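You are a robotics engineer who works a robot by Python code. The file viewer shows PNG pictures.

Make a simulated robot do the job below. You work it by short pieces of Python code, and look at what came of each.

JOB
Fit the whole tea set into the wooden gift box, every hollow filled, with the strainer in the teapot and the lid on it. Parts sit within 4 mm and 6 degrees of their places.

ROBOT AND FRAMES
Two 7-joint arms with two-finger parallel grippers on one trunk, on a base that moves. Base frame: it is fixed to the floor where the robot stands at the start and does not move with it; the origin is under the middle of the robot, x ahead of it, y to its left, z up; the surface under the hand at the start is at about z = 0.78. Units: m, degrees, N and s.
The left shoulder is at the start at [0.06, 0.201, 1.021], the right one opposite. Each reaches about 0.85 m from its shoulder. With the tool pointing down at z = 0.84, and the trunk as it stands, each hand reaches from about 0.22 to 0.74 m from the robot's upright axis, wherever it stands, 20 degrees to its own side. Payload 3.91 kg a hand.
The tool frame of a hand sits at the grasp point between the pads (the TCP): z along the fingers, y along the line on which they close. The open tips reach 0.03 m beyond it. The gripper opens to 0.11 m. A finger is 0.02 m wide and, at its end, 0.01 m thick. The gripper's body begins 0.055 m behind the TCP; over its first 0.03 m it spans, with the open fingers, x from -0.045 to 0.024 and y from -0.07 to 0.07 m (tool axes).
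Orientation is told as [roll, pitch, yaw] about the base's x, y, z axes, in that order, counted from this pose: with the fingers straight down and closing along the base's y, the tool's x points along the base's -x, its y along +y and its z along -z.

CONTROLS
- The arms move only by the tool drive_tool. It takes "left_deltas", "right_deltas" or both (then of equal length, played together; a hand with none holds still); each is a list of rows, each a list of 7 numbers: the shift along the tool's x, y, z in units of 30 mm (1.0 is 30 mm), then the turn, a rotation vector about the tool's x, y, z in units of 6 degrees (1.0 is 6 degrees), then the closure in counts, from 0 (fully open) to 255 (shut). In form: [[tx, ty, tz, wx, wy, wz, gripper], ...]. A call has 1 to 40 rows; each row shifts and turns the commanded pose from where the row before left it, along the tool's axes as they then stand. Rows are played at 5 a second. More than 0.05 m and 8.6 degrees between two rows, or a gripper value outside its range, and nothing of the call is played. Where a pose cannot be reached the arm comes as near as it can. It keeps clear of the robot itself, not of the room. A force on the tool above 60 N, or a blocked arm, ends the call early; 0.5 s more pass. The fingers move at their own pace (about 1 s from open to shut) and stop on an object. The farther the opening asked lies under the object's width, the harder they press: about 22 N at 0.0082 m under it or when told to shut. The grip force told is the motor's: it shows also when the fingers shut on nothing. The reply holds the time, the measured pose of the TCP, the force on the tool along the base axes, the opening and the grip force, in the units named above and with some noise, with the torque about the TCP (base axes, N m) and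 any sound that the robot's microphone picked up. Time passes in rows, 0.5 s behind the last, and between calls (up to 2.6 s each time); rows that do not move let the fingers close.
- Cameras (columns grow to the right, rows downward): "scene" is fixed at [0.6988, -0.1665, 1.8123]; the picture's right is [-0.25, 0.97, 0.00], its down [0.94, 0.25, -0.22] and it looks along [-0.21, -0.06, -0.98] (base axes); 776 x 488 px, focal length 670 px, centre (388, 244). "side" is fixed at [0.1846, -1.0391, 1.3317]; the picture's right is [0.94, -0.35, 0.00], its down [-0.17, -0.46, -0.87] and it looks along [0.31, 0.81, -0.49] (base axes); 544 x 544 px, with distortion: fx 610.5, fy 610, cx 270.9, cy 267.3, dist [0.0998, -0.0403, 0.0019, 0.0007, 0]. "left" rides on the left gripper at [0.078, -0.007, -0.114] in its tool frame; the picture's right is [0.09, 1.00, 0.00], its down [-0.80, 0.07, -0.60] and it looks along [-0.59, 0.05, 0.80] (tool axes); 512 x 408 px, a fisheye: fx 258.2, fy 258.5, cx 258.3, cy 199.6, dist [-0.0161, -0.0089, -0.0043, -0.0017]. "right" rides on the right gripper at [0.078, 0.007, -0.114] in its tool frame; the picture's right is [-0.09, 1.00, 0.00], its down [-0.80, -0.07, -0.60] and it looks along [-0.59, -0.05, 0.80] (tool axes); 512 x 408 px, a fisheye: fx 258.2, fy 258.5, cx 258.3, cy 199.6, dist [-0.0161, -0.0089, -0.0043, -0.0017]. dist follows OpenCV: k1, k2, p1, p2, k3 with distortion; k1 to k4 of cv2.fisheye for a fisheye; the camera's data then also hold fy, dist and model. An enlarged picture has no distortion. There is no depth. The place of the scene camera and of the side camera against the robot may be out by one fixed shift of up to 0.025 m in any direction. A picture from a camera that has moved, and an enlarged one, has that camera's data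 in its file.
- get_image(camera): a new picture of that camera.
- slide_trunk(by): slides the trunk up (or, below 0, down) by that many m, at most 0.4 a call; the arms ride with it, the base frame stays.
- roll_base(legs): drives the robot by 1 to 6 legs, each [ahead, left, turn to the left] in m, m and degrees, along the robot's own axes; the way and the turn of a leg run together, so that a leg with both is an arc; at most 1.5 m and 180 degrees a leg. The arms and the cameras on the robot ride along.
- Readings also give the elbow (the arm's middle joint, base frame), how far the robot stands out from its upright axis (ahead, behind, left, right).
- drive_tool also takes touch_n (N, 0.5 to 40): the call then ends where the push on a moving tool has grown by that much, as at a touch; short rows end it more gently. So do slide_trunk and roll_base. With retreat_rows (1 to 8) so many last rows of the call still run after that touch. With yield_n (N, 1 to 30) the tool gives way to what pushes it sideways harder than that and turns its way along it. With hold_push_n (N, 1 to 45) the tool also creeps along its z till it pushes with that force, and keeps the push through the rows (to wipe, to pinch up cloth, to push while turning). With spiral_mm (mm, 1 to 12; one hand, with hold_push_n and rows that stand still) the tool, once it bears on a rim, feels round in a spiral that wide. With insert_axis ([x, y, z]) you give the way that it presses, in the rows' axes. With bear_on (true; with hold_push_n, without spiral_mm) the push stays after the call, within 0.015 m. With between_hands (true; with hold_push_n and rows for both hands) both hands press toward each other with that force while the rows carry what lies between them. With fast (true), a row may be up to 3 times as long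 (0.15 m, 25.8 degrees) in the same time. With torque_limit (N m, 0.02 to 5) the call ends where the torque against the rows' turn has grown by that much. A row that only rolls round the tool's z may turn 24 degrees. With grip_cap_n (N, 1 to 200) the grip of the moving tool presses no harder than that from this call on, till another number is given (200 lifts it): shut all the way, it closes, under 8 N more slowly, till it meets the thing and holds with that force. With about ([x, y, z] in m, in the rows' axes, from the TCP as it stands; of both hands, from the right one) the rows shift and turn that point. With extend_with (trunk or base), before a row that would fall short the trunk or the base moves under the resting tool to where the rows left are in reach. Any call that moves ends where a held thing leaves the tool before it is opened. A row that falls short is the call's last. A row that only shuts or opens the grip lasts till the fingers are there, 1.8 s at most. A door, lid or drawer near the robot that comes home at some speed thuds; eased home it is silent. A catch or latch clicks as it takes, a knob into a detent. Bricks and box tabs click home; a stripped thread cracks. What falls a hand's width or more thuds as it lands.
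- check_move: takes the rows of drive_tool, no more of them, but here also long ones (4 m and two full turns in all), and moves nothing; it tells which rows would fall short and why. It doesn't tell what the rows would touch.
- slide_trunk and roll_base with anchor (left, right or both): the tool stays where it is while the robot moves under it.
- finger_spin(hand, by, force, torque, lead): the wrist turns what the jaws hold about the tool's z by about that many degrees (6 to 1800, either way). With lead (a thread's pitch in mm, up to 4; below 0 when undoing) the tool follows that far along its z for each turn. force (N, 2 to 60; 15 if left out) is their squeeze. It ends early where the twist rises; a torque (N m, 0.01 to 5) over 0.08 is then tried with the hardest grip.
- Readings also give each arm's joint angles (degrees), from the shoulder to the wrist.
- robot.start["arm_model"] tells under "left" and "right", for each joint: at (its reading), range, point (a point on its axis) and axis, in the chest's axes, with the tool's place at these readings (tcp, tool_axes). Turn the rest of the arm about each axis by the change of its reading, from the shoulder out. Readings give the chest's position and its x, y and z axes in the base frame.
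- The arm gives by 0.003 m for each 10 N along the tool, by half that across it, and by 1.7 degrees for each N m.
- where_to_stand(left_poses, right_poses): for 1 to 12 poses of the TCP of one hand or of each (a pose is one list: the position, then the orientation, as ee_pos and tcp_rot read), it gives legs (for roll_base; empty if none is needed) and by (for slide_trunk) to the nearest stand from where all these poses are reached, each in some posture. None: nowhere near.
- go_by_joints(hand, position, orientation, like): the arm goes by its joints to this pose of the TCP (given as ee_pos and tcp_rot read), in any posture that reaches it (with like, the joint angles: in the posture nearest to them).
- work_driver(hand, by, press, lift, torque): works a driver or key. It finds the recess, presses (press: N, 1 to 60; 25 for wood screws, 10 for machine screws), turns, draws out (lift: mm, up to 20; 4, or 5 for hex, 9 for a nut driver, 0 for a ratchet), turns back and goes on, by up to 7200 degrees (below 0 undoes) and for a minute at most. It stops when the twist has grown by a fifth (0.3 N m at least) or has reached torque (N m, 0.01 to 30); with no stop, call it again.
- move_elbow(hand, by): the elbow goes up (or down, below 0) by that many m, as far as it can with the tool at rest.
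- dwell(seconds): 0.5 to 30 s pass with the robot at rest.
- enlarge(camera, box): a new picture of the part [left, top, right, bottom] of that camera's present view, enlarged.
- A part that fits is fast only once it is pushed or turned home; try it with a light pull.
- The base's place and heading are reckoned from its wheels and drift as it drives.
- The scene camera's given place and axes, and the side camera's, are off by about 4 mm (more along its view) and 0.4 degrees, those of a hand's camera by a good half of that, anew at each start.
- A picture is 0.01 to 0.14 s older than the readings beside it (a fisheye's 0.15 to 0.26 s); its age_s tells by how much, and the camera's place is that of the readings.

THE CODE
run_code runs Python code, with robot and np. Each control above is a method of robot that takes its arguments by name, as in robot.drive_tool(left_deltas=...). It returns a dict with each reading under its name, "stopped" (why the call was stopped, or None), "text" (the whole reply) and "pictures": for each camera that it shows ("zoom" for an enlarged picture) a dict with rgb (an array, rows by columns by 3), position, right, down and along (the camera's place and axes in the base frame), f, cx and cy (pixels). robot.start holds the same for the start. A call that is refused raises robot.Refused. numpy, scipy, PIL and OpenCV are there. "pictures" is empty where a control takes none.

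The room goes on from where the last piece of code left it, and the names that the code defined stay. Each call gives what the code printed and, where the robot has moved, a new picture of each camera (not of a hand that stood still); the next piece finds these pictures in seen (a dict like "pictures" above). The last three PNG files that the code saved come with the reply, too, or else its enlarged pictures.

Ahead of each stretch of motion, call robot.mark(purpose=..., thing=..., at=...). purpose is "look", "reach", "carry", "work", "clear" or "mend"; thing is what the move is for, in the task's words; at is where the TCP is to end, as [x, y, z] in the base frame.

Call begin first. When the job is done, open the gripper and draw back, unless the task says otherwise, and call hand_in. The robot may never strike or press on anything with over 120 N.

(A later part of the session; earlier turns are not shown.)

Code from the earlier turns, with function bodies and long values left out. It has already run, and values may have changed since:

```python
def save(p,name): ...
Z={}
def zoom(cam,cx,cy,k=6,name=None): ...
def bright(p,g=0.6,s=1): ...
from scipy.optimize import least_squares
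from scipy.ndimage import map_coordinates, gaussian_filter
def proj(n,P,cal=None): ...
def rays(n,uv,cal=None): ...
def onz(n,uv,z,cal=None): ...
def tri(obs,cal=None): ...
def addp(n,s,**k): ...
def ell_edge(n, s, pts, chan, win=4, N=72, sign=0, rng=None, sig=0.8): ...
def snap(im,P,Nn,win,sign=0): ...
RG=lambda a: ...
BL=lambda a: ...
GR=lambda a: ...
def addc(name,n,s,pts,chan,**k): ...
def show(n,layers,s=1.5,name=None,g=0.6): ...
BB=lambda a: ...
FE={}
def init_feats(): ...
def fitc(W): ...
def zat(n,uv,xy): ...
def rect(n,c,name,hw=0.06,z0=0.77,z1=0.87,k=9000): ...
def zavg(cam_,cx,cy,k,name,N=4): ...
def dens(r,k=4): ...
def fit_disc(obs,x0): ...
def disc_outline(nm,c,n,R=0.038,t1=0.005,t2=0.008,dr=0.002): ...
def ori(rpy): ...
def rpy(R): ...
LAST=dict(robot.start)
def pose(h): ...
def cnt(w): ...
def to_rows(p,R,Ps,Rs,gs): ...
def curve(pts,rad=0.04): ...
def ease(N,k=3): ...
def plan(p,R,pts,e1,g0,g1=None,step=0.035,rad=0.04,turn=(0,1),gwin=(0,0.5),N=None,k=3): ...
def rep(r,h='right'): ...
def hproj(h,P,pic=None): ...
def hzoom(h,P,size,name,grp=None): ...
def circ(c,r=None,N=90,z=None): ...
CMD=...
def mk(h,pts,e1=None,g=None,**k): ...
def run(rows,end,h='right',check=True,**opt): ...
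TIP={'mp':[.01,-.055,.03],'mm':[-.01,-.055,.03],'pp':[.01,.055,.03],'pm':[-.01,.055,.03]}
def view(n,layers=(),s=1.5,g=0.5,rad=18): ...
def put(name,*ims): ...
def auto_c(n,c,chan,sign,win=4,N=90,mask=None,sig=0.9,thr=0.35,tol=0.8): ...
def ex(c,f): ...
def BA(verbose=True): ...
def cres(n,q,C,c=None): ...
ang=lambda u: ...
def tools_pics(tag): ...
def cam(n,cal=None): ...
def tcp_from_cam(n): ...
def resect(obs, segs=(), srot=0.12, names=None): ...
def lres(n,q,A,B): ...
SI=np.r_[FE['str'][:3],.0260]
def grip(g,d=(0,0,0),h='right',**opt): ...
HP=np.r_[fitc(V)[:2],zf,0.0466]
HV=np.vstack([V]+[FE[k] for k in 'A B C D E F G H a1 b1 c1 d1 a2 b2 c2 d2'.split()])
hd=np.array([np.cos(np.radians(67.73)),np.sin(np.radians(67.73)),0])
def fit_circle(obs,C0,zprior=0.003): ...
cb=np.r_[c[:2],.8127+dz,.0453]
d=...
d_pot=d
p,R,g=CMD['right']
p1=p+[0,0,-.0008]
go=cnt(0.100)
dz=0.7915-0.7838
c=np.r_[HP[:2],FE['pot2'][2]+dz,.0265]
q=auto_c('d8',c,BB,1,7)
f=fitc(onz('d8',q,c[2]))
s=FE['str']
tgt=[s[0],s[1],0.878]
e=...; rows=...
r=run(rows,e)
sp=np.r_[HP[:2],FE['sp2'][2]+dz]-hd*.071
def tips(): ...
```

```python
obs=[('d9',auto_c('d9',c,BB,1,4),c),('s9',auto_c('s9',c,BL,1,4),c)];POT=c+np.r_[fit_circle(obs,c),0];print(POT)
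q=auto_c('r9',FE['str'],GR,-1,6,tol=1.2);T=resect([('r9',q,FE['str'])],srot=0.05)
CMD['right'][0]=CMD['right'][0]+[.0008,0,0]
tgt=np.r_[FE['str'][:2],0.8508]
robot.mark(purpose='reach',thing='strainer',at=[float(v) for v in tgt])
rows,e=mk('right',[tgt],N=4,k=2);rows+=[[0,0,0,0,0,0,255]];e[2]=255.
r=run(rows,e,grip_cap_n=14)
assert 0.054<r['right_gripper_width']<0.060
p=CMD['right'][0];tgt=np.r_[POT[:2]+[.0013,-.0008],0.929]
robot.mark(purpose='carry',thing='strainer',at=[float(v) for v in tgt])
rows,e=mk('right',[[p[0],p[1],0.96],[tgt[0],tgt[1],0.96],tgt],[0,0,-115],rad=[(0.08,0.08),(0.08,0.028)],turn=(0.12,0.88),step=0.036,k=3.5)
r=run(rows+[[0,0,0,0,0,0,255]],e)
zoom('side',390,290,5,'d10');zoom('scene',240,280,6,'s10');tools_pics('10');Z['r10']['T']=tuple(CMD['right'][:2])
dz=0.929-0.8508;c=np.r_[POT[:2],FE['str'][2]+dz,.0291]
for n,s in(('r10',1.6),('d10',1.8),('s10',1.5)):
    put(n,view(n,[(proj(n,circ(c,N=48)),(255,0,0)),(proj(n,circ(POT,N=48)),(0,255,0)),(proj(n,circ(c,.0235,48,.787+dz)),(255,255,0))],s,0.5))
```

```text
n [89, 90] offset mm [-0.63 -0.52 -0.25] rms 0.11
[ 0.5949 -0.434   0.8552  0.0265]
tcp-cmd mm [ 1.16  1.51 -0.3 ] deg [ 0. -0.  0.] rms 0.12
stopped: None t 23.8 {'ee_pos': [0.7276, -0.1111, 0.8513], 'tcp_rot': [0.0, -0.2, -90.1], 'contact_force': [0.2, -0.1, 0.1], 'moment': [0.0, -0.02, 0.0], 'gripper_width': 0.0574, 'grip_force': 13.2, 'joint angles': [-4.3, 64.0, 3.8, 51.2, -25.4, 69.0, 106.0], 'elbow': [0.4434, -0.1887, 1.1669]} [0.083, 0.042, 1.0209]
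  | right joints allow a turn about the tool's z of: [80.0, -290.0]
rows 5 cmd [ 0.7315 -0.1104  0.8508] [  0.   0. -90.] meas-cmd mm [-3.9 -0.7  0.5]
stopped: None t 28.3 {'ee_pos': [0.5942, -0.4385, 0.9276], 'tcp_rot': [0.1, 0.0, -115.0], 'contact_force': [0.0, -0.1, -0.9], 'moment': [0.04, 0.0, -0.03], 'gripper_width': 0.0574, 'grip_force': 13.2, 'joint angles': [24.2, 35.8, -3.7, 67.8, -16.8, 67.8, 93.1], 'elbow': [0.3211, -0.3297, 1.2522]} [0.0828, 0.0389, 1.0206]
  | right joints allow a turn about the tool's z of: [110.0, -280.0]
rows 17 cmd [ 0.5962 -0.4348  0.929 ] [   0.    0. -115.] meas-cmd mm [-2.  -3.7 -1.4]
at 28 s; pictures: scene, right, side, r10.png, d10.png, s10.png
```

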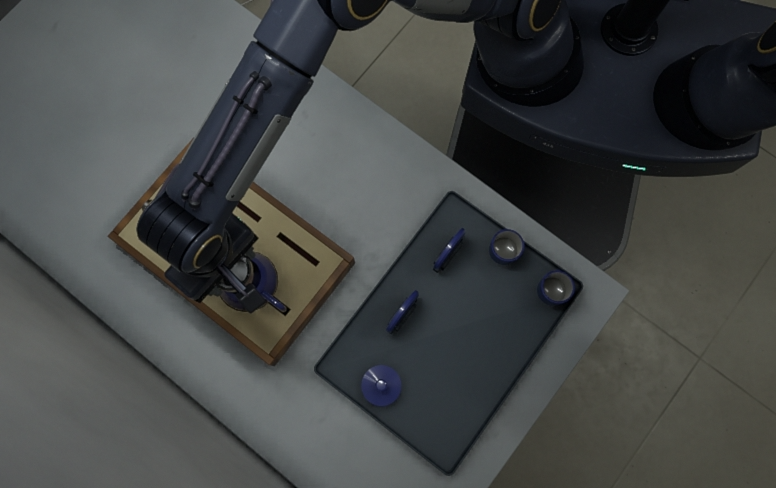

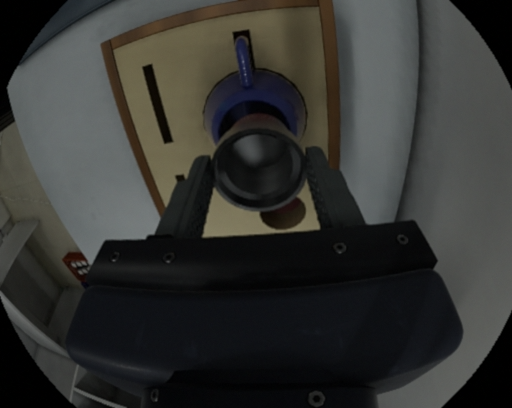

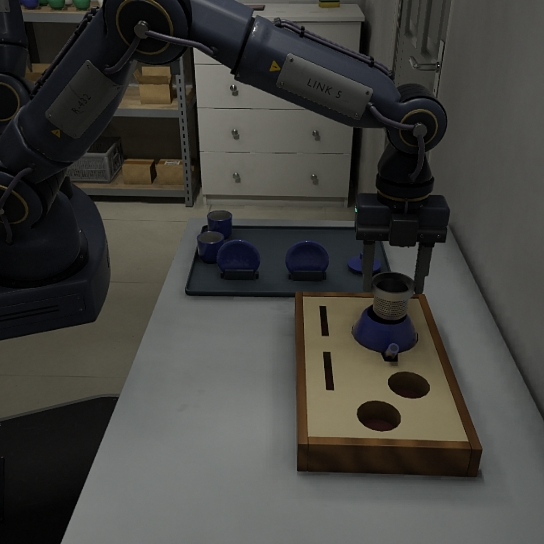

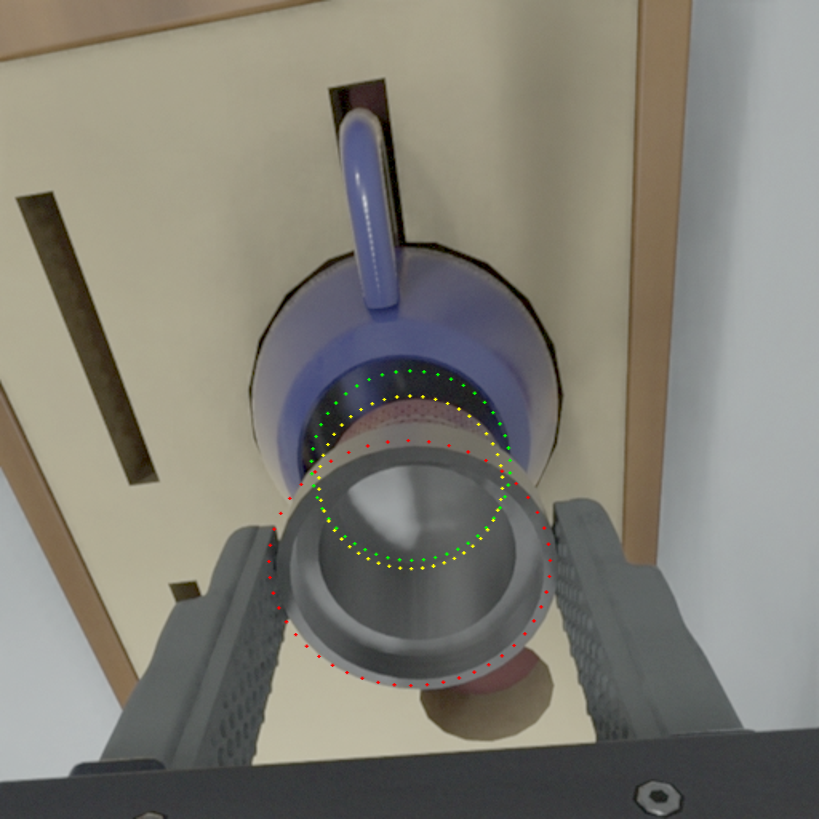

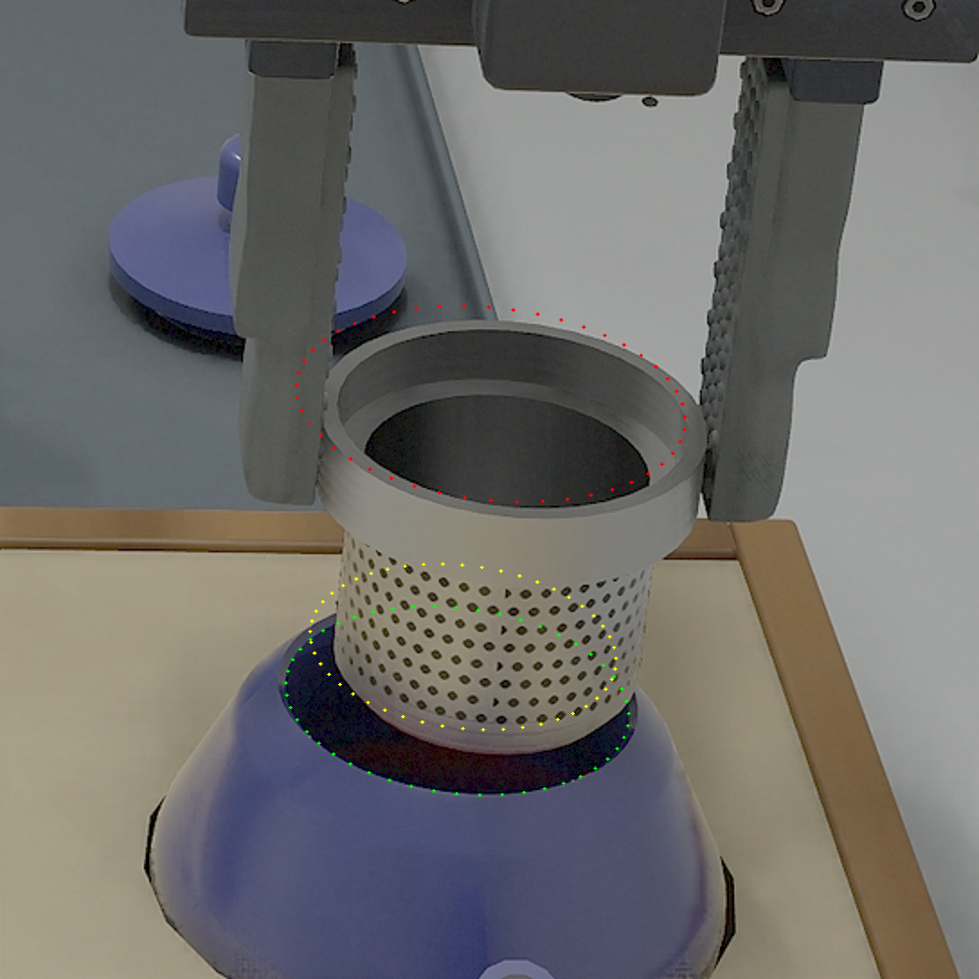

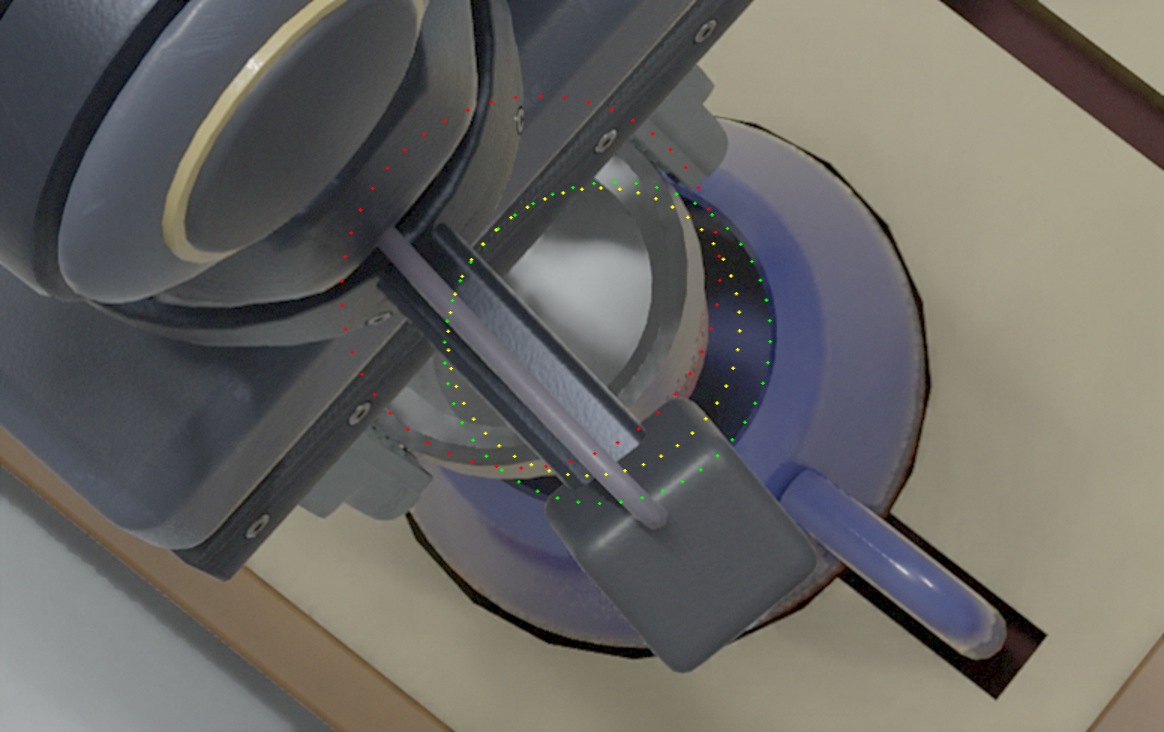

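```python
def auto_l(n,A,B,chan,win=4,sign=0,N=20,rng=(0.1,0.9),sig=0.9,tol=0.8):
    P=proj(n,A+np.linspace(*rng,N)[:,None]*(B-A));im=gaussian_filter(chan(Z[n]['rgb'].astype(float)),sig);H,W_=im.shape
    t=P[-1]-P[0];t/=np.linalg.norm(t);ok=(P[:,0]>win+2)&(P[:,0]<W_-win-2)&(P[:,1]>win+2)&(P[:,1]<H-win-2);P=P[ok]
    if len(P)<3: return np.zeros((0,2))
    Q,off,g=snap(im,P,np.tile([t[1],-t[0]],(len(P),1)),win,sign);ok=(abs(off-np.median(off))<tol+.5)&(abs(off)<win-.3);return Q[ok]
d=np.array([.0015,-.0045,-.0003]);ci=np.r_[c[:3],.026]
for it in range(2):
    D4=np.r_[d,0]
    obs=[('d10',auto_c('d10',ci+D4,GR,1,4-it),ci),('s10',auto_c('s10',c+D4,GR,1,5-it,mask=lambda P:((P[:,0]>655/1.5)&(P[:,1]>190/1.5))|((P[:,0]>440/1.5)&(P[:,0]<540/1.5)&(P[:,1]>420/1.5))),c)]
    d=fit_circle(obs,c)
d_str=d
Z['r10']['T']=(CMD['right'][0]+[.001,-.003,-.001],CMD['right'][1])
for it in range(2):
    segs=[('r10',auto_l('r10',FE[a],FE[b],RG,5-2*it),FE[a],FE[b]) for a,b in(('a1','b1'),('a1','c1'),('b1','d1'),('c1','d1'),('A','B'))]
    T=resect([('r10',auto_c('r10',POT,BL,1,4,mask=lambda P:P[:,1]<440/1.6),POT),('r10',auto_c('r10',FE['h2'],RG,1,4,mask=lambda P:P[:,1]>695/1.6),FE['h2'])],segs)
q=auto_c('r10',c+np.r_[d,0],GR,1,4,mask=lambda P:(P[:,1]>640/1.6)|(P[:,1]<500/1.6),tol=1.3);print(T[0],fitc(onz('r10',q,c[2]+d[2])),c[:2]+d[:2])
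D4=np.r_[d,0];put('a',view('d10',[(proj('d10',circ(c+D4,N=48)),(255,0,0)),(proj('d10',circ(c+D4,.0235,48,.787+dz+d[2])),(255,255,0))],1.8,0.5))
```

```text
n [71, 21] offset mm [ 0.96 -4.96 -0.2 ] rms 0.17
n [71, 20] offset mm [ 0.95 -4.96 -0.2 ] rms 0.18
tcp-cmd mm [-0.   -4.15 -1.36] deg [-0.02  0.14 -0.08] rms 0.49
tcp-cmd mm [-0.03 -4.2  -1.33] deg [-0.02  0.16 -0.08] rms 0.48
[ 0.5962 -0.439   0.9277] [ 0.5961 -0.4393  0.0288  0.0288  0.0289] [ 0.5959 -0.439 ]
at 28 s; pictures: a.png
```

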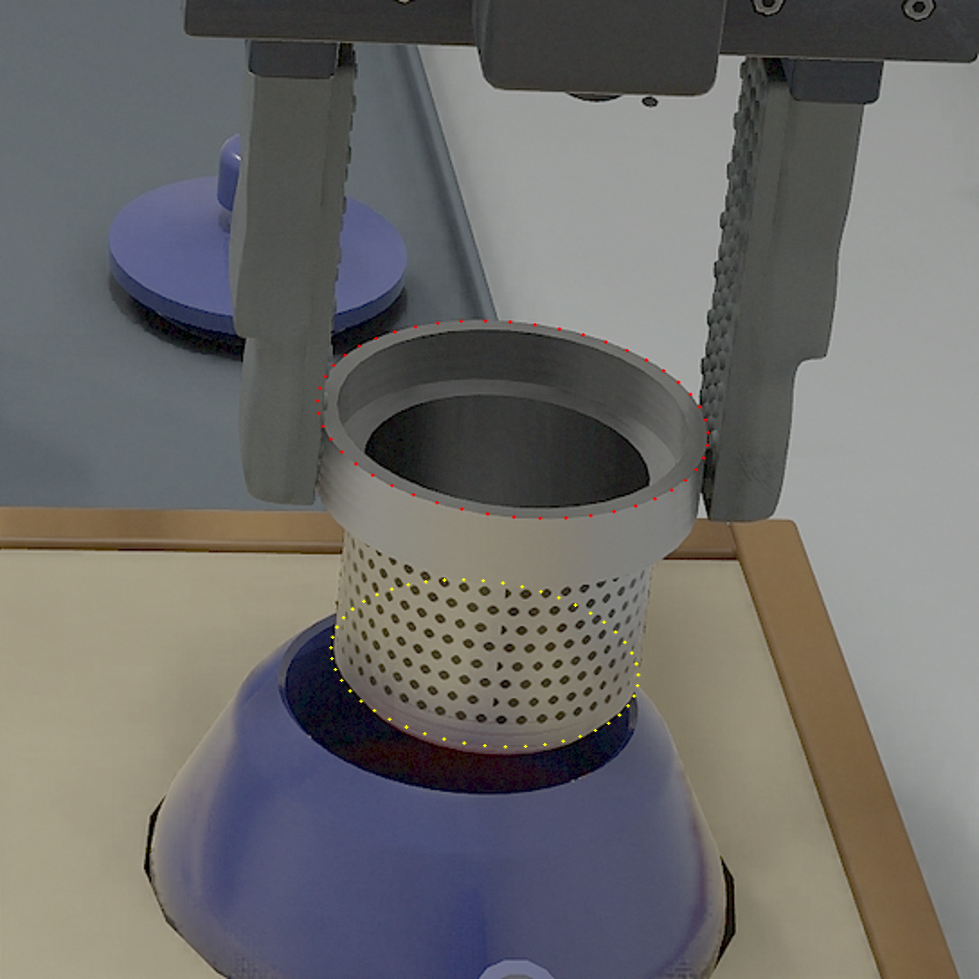

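```python
CMD['right'][0]=np.r_[POT[:2]+d_str[:2],0.929+d_str[2]]
tgt=np.r_[POT[:2],0.8895]
robot.mark(purpose='carry',thing='strainer',at=[float(tgt[0]),float(tgt[1]),0.887])
p,R,g=CMD['right'];Ps=[np.r_[p[:2]*.3+tgt[:2]*.7,0.9275]]+[np.r_[tgt[:2],z] for z in(0.9245,0.919,0.912,0.905,0.898,0.8925,0.8895)]
r=run(to_rows(p,R,Ps,[R]*8,[g]*8),[tgt,R,g],touch_n=4)
def meas_str(tag):
    zoom('side',387,305,5,'d'+tag);zoom('scene',245,280,6,'s'+tag)
    dz=CMD['right'][0][2]-0.8508;c=np.r_[POT[:2],FE['str'][2]+dz,.0291];ci=np.r_[c[:3],.026]
    put('a',*[view(n,[(proj(n,circ(c,N=48)),(255,0,0))],1.5,0.5) for n in('d'+tag,'s'+tag)])
    q=auto_c('d'+tag,ci,GR,1,7);print(len(q),fitc(onz('d'+tag,q,c[2])),POT)
meas_str('11')
```

```text
stopped: None t 30.5 {'ee_pos': [0.5904, -0.4306, 0.8886], 'tcp_rot': [0.1, 0.0, -115.0], 'contact_force': [0.8, -0.8, -0.6], 'moment': [-0.03, -0.01, -0.01], 'gripper_width': 0.0574, 'grip_force': 12.8, 'joint angles': [25.3, 37.8, -2.7, 71.7, -18.1, 62.1, 95.1], 'elbow': [0.329, -0.335, 1.2401]} [0.0828, 0.0389, 1.0202]
  | right joints allow a turn about the tool's z of: [120.0, -290.0]
rows 8 cmd [ 0.5949 -0.434   0.8895] [   0.    0. -115.] meas-cmd mm [-4.5  3.4 -0.9]
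22 [ 0.5957 -0.431   0.0266  0.0263  0.027 ] [ 0.5949 -0.434   0.8552  0.0265]
at 31 s; pictures: scene, right, side, a.png
```

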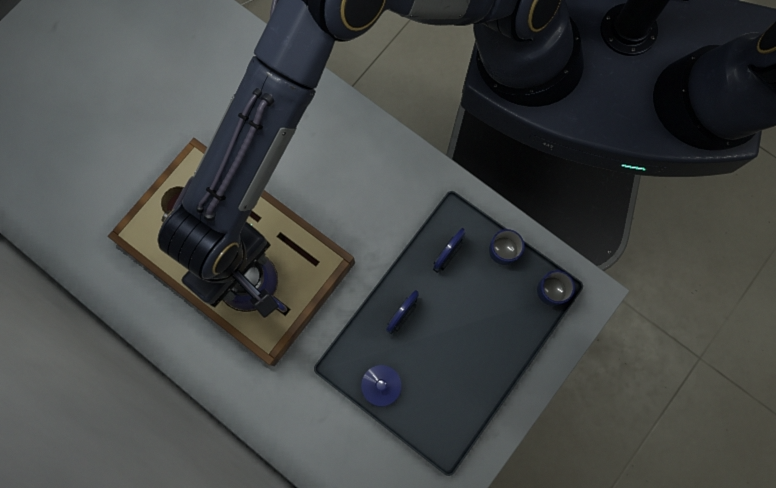

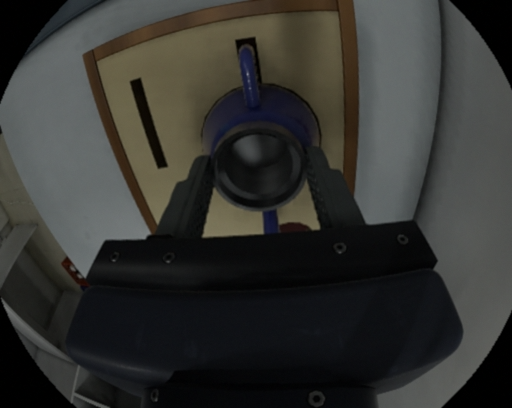

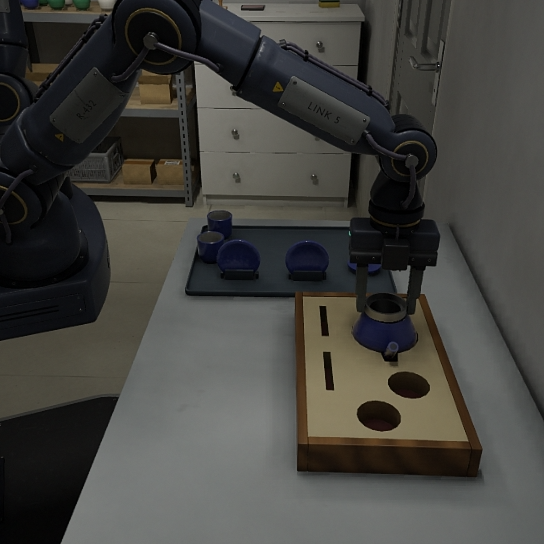

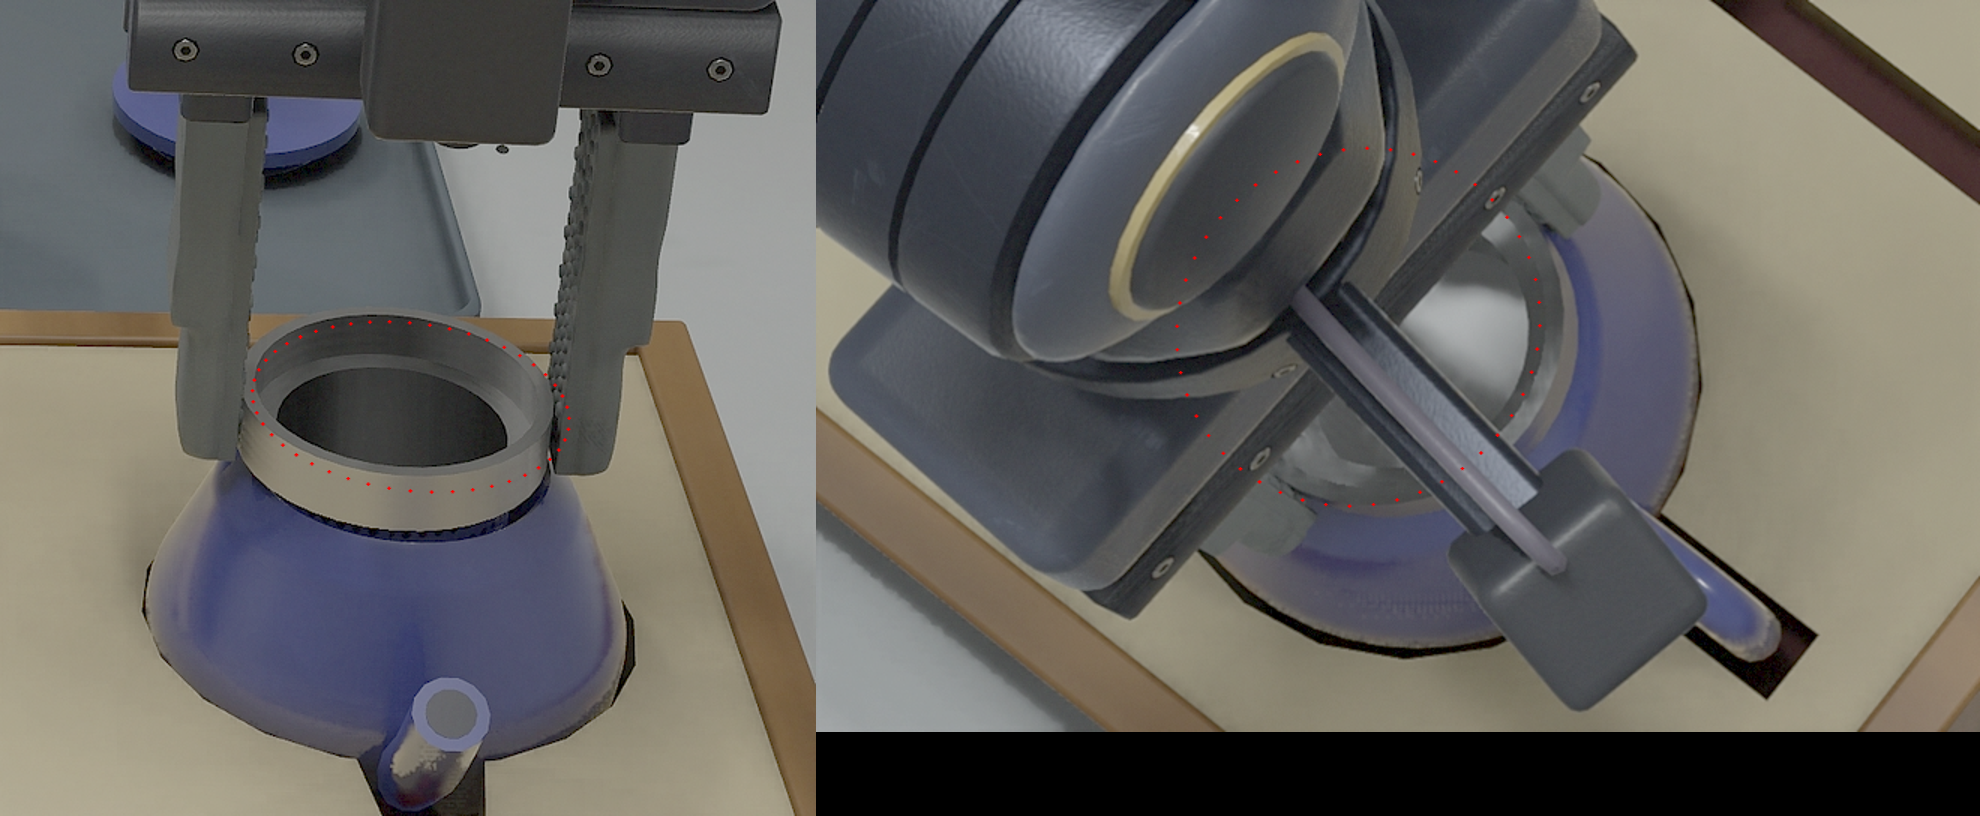

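```python
def fit_str(tag,d):
    dz=CMD['right'][0][2]-0.8508;c=np.r_[POT[:2],FE['str'][2]+dz,.0291];ci=np.r_[c[:3],.026];d=np.array(d)
    for it in range(2):
        D4=np.r_[d,0];cc=proj('s'+tag,c[:3]+d)[0];an=lambda P:np.degrees(np.arctan2(*(P-cc).T[::-1]))
        obs=[('d'+tag,auto_c('d'+tag,ci+D4,GR,1,5-2*it),ci),('s'+tag,auto_c('s'+tag,c+D4,GR,1,5-it,mask=lambda P:(abs(an(P))<30)|(abs(an(P)-88)<16)),c)]
        d=fit_circle(obs,c)
    return d,c[2]+d[2]
d,zt=fit_str('11',[-.0005,.0036,0]);print(zt)
cb=np.r_[POT[:2],POT[2]-.0351,.0453];cc=proj('s11',cb[:3])[0];an=lambda P:np.degrees(np.arctan2(*(P-cc).T[::-1]))
q=auto_c('s11',cb,BB,-1,5,mask=lambda P:(abs(an(P)+10)<35)|(abs(an(P)-100)<20));print('pot now',fitc(onz('s11',q,cb[2])),POT,HP)
```

```text
n [62, 15] offset mm [-0.98  3.93  1.28] rms 0.2
n [69, 14] offset mm [-0.97  3.93  1.29] rms 0.17
0.8711658103476299
pot now [ 0.5949 -0.4334  0.0453  0.0452  0.0454] [ 0.5949 -0.434   0.8552  0.0265] [ 0.5955 -0.4335  0.8213  0.0466]
at 31 s; pictures: none, as the robot has not moved
```

```python
POT[:2]=[0.5949,-0.4334]
CMD['right'][0]=np.array([0.5939,-0.4301,0.8895]);p,R,g=CMD['right']
Ps=[np.r_[POT[:2],z] for z in(0.8888,0.8872,0.8858)]
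robot.mark(purpose='carry',thing='strainer',at=[float(v) for v in Ps[-1]])
r=run(to_rows(p,R,Ps,[R]*3,[g]*3),[Ps[-1],R,g],touch_n=3)
meas_str('12');d,zt=fit_str('12',[0,0,0.001]);print(zt)
```

```text
stopped: None t 31.5 {'ee_pos': [0.592, -0.4326, 0.8867], 'tcp_rot': [0.1, 0.0, -115.0], 'contact_force': [-0.1, 0.4, 0.5], 'moment': [0.01, 0.02, 0.01], 'gripper_width': 0.0574, 'grip_force': 12.1, 'joint angles': [25.6, 38.5, -2.8, 71.0, -18.0, 62.0, 94.7], 'elbow': [0.3281, -0.3391, 1.2368]} [0.0828, 0.039, 1.0202]
  | right joints allow a turn about the tool's z of: [120.0, -290.0]
rows 3 cmd [ 0.5949 -0.4334  0.8858] [   0.    0. -115.] meas-cmd mm [-2.9  0.8  0.9]
58 [ 0.597  -0.431   0.0263  0.0261  0.0265] [ 0.5949 -0.4334  0.8552  0.0265]
n [65, 12] offset mm [0.9  0.83 1.27] rms 0.17
n [67, 14] offset mm [0.93 0.86 1.25] rms 0.18
0.8674193184796175
at 32 s; pictures: scene, right, side, a.png
```

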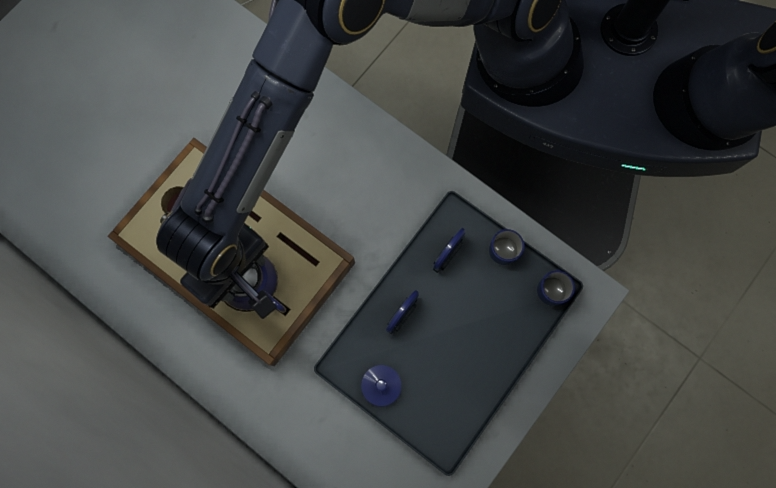

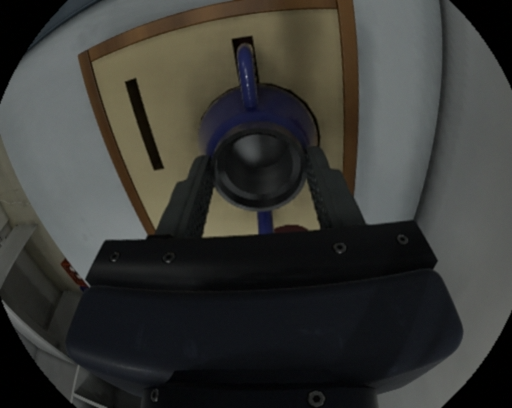

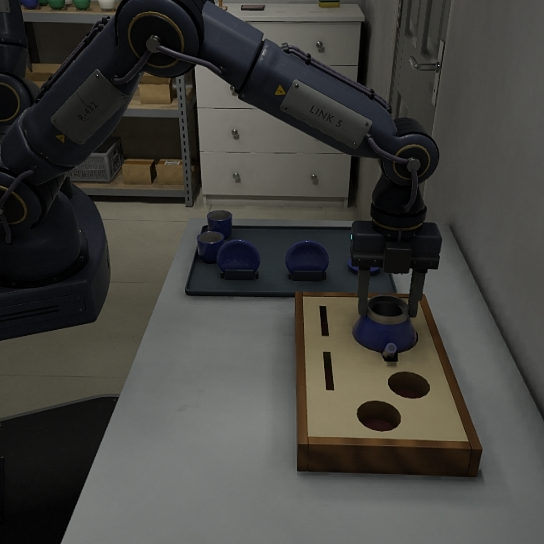

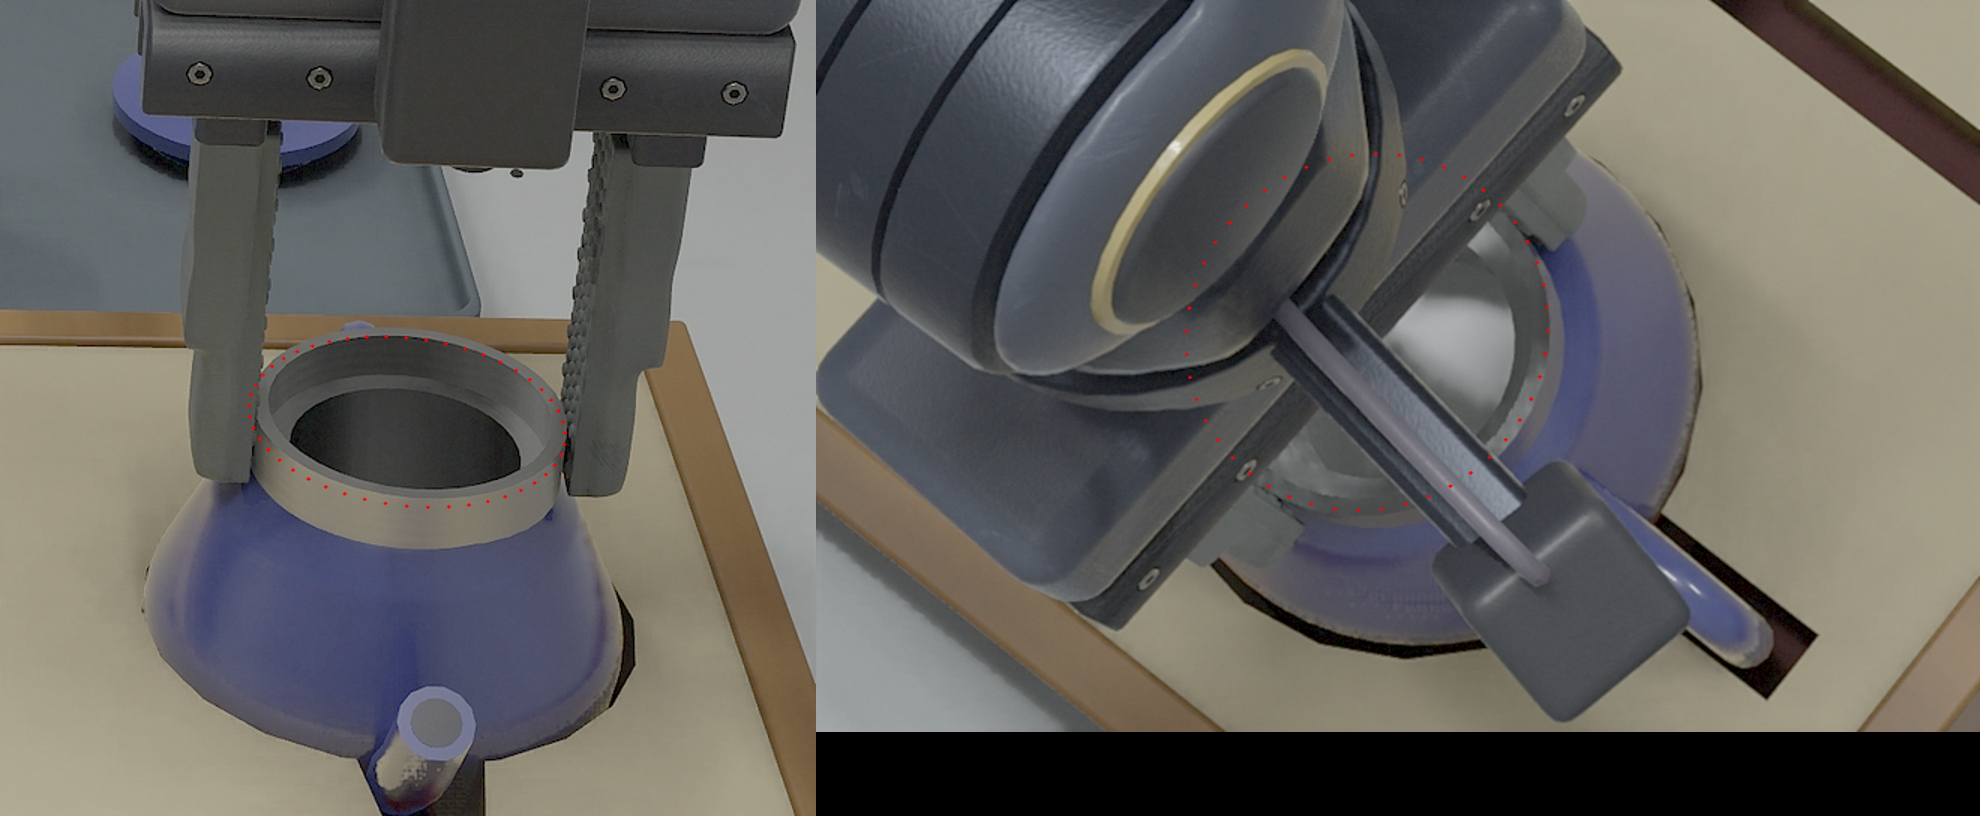

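```python
CMD['right'][0]=CMD['right'][0]+[.00045,.0008,0.0004]
p=CMD['right'][0]
robot.mark(purpose='clear',thing='strainer',at=[float(v) for v in p])
r=grip(cnt(0.074));assert r['right_gripper_width']>0.07
L=FE['lid'];tgt=[L[0],L[1],0.862]
robot.mark(purpose='reach',thing='lid',at=[float(v) for v in tgt])
rows,e=mk('right',[[p[0],p[1],0.93],[L[0],L[1],0.92],tgt],[0,0,-95],g=cnt(0.04),rad=[(0.025,0.05),(0.09,0.05)],turn=(0.15,0.9),gwin=(0.3,1),step=0.04)
r=run(rows,e)
zoom('side',387,310,5,'d13');zoom('scene',250,283,6,'s13');tools_pics('13');zoom('side',364,250,6,'d13l');Z['r13']['T']=tuple(CMD['right'][:2])
ci=np.r_[POT[:2]+[.0009,.0008],0.8674,.026]
obs=[('d13',auto_c('d13',ci,GR,1,5),ci),('s13',auto_c('s13',np.r_[ci[:3],.0291],BL,1,5),np.r_[ci[:3],.0291])];STR=ci+np.r_[fit_circle(obs,ci),0];print(STR)
put('a',*[view(n,[(proj(n,circ(STR,.0291,N=48)),(255,0,0)),(proj(n,HV),(0,255,0))],1.4,0.5) for n in('d13','s13')])
put('b',*[view(n,[(proj(n,circ(L,N=48)),(255,0,0)),(proj(n,tips()),(0,255,0))],1.6,0.5) for n in('r13','d13l')])
q=auto_c('r13',L,BL,-1,6,tol=1.2);T=resect([('r13',q,L)],srot=0.05)
```

```text
stopped: None t 32.3 {'ee_pos': [0.5916, -0.4324, 0.8867], 'tcp_rot': [0.0, 0.1, -115.0], 'contact_force': [-0.6, -0.4, 0.1], 'mean force': [0.29, 0.03, 0.05], 'moment': [0.0, 0.0, 0.04], 'gripper_width': 0.0742, 'grip_force': 0.1, 'joint angles': [25.6, 38.5, -2.8, 71.1, -17.9, 62.0, 94.7], 'elbow': [0.3281, -0.3391, 1.2368]} [0.0828, 0.039, 1.0202]
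  | right joints allow a turn about the tool's z of: [120.0, -290.0]
rows 1 cmd [ 0.5953 -0.4326  0.8862] [   0.    0. -115.] meas-cmd mm [-3.7  0.2  0.5]
stopped: None t 34.9 {'ee_pos': [0.6882, -0.1958, 0.8585], 'tcp_rot': [-0.1, -0.2, -94.9], 'contact_force': [0.2, 1.1, 0.1], 'moment': [0.01, 0.01, 0.03], 'gripper_width': 0.0405, 'grip_force': 0.1, 'joint angles': [2.2, 53.4, 0.8, 64.8, -23.4, 63.2, 104.1], 'elbow': [0.4142, -0.2415, 1.2067]} [0.0843, 0.0409, 1.0206]
  | right joints allow a turn about the tool's z of: [100.0, -290.0]
rows 11 cmd [ 0.6922 -0.1974  0.862 ] [  0.   0. -95.] meas-cmd mm [-4.   1.6 -3.5]
n [81, 53] offset mm [-0.12  0.49 -0.22] rms 0.11
[ 0.5957 -0.4321  0.8672  0.026 ]
tcp-cmd mm [ 0.36  1.95 -2.07] deg [-0.  0.  0.] rms 0.27
at 35 s; pictures: scene, right, side, a.png, b.png
```

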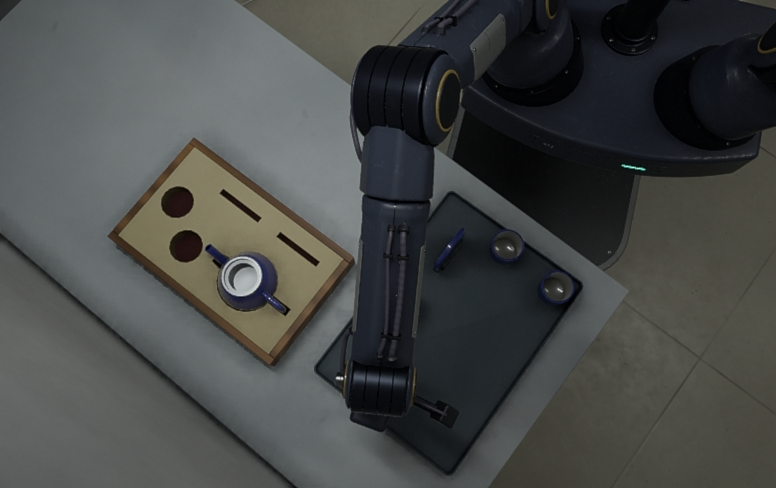

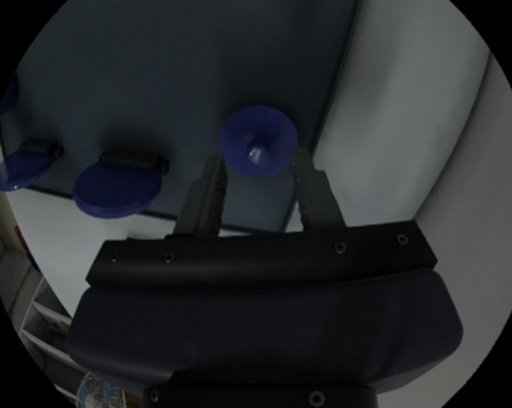

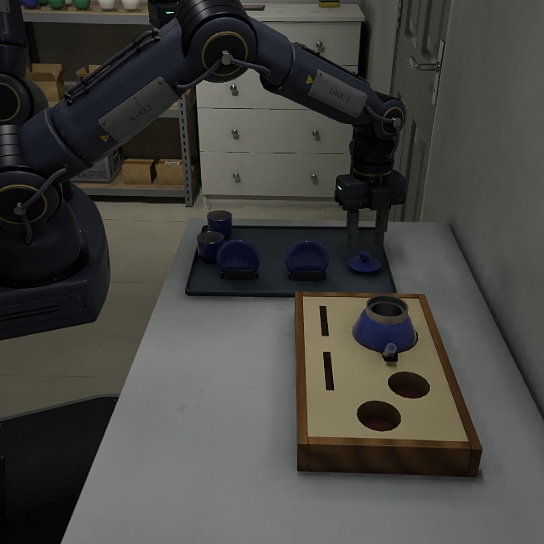

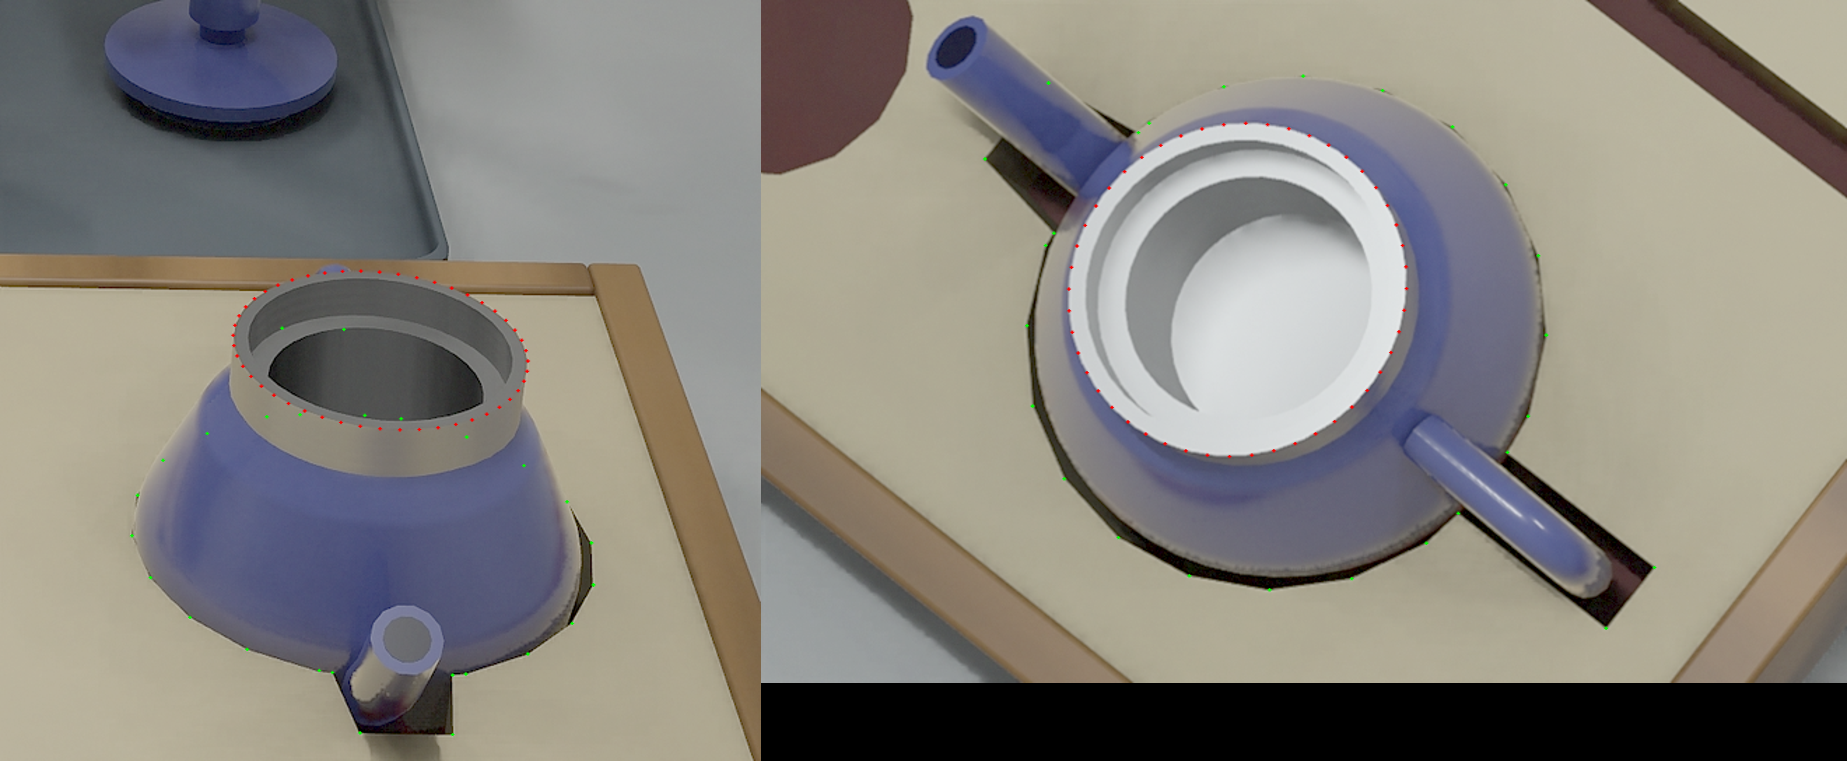

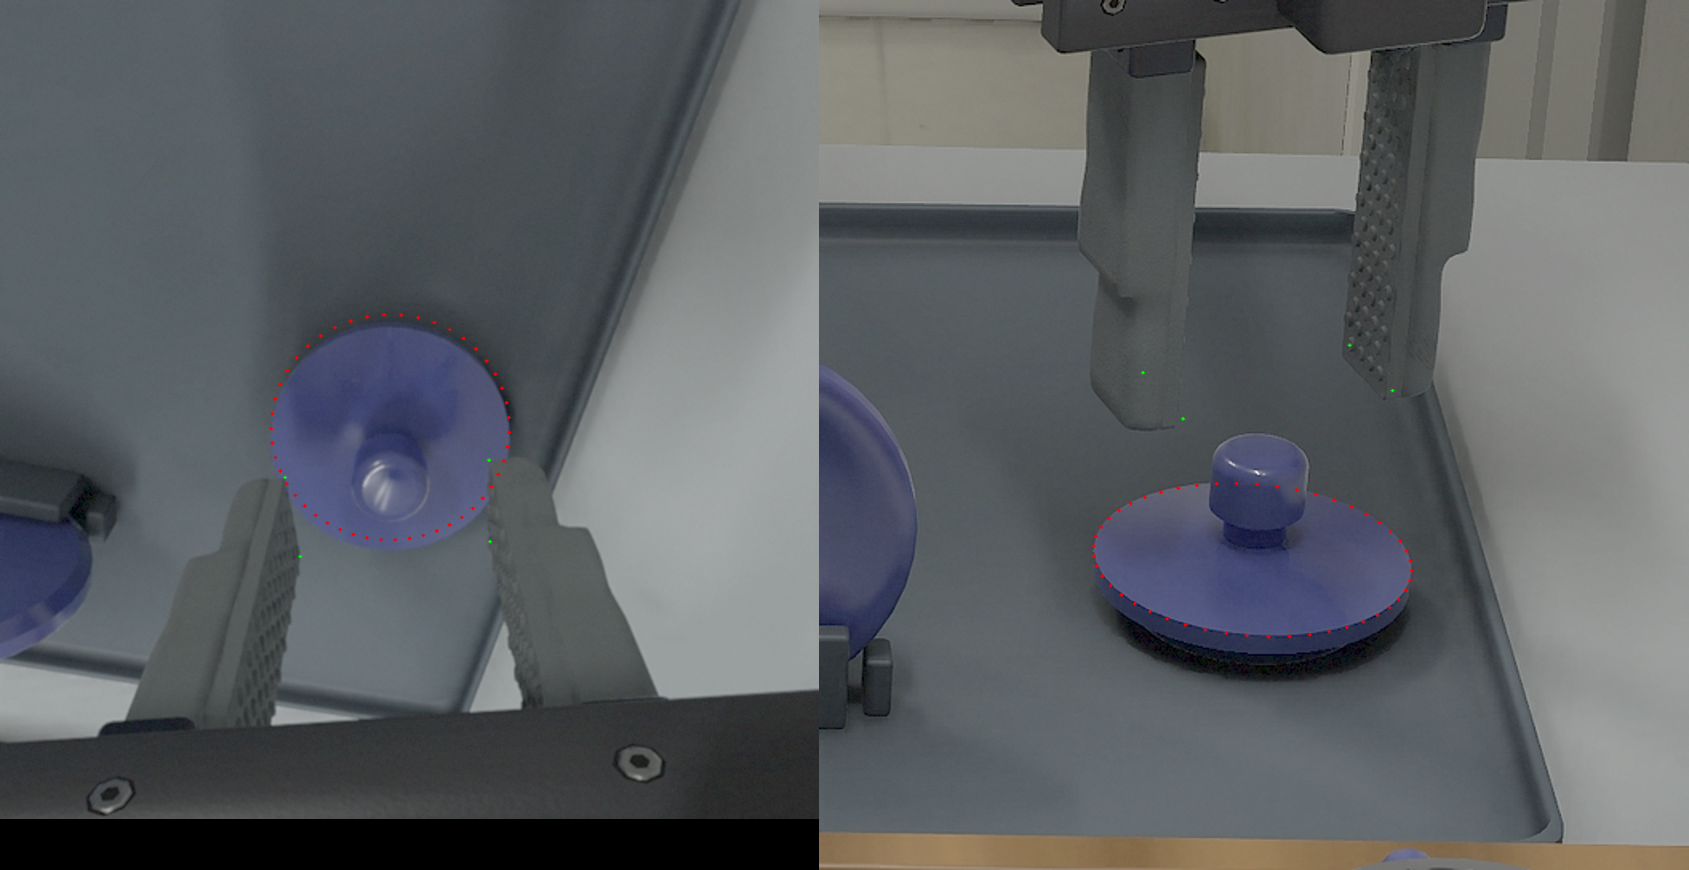

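```python
ZG=0.8328
tgt=np.r_[L[:2]-[0.0002,0.0008],ZG]
robot.mark(purpose='reach',thing='lid',at=[float(v) for v in tgt])
rows,e=mk('right',[tgt],N=5,k=2.5);rows+=[[0,0,0,0,0,0,255]];e[2]=255.
r=run(rows,e,grip_cap_n=14)
assert 0.014<r['right_gripper_width']<0.02
LT=np.array([0.5954,-0.4326])
p=CMD['right'][0];tgt=np.r_[LT,0.922]
robot.mark(purpose='carry',thing='lid',at=[float(v) for v in tgt])
rows,e=mk('right',[[p[0],p[1],0.95],[tgt[0],tgt[1],0.95],tgt],[0,0,-125],rad=[(0.09,0.08),(0.07,0.025)],turn=(0.12,0.88),step=0.032,k=4.5)
r=run(rows+[[0,0,0,0,0,0,255]],e)
def meas_lid(tag):
    zoom('side',388,298,5,'d'+tag);zoom('scene',243,280,6,'s'+tag)
    dz=CMD['right'][0][2]-ZG;c=np.r_[LT,L[2]+dz,.0301]
    put('a',*[view(n,[(proj(n,circ(c,N=48)),(255,0,0)),(proj(n,circ(STR,.0291,N=48)),(0,255,0)),(proj(n,np.r_[LT,0.8169+dz]),(255,0,0))],1.5,0.5) for n in('d'+tag,'s'+tag)]);return c
c=meas_lid('14')
```

```text
stopped: None t 37.7 {'ee_pos': [0.6884, -0.1989, 0.8321], 'tcp_rot': [0.1, 0.0, -95.0], 'contact_force': [-0.8, 0.1, 1.6], 'moment': [0.02, -0.02, 0.0], 'gripper_width': 0.0169, 'grip_force': 12.7, 'joint angles': [4.1, 55.6, 1.9, 65.6, -25.1, 60.0, 104.8], 'elbow': [0.4187, -0.2441, 1.1923]} [0.0842, 0.041, 1.021]
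  | right joints allow a turn about the tool's z of: [100.0, -290.0]
rows 6 cmd [ 0.692  -0.1982  0.8328] [  0.   0. -95.] meas-cmd mm [-3.6 -0.7 -0.7]
stopped: None t 41.3 {'ee_pos': [0.5925, -0.4324, 0.922], 'tcp_rot': [-0.2, 0.0, -125.0], 'contact_force': [-0.3, -0.2, -0.3], 'moment': [0.03, -0.02, 0.0], 'gripper_width': 0.017, 'grip_force': 12.3, 'joint angles': [22.8, 35.9, -5.7, 69.1, -15.7, 66.7, 103.2], 'elbow': [0.3263, -0.3285, 1.2494]} [0.0836, 0.0406, 1.0198]
  | right joints allow a turn about the tool's z of: [110.0, -300.0]
rows 17 cmd [ 0.5954 -0.4326  0.922 ] [   0.    0. -125.] meas-cmd mm [-2.9  0.2  0. ]
at 41 s; pictures: scene, right, side, a.png
```

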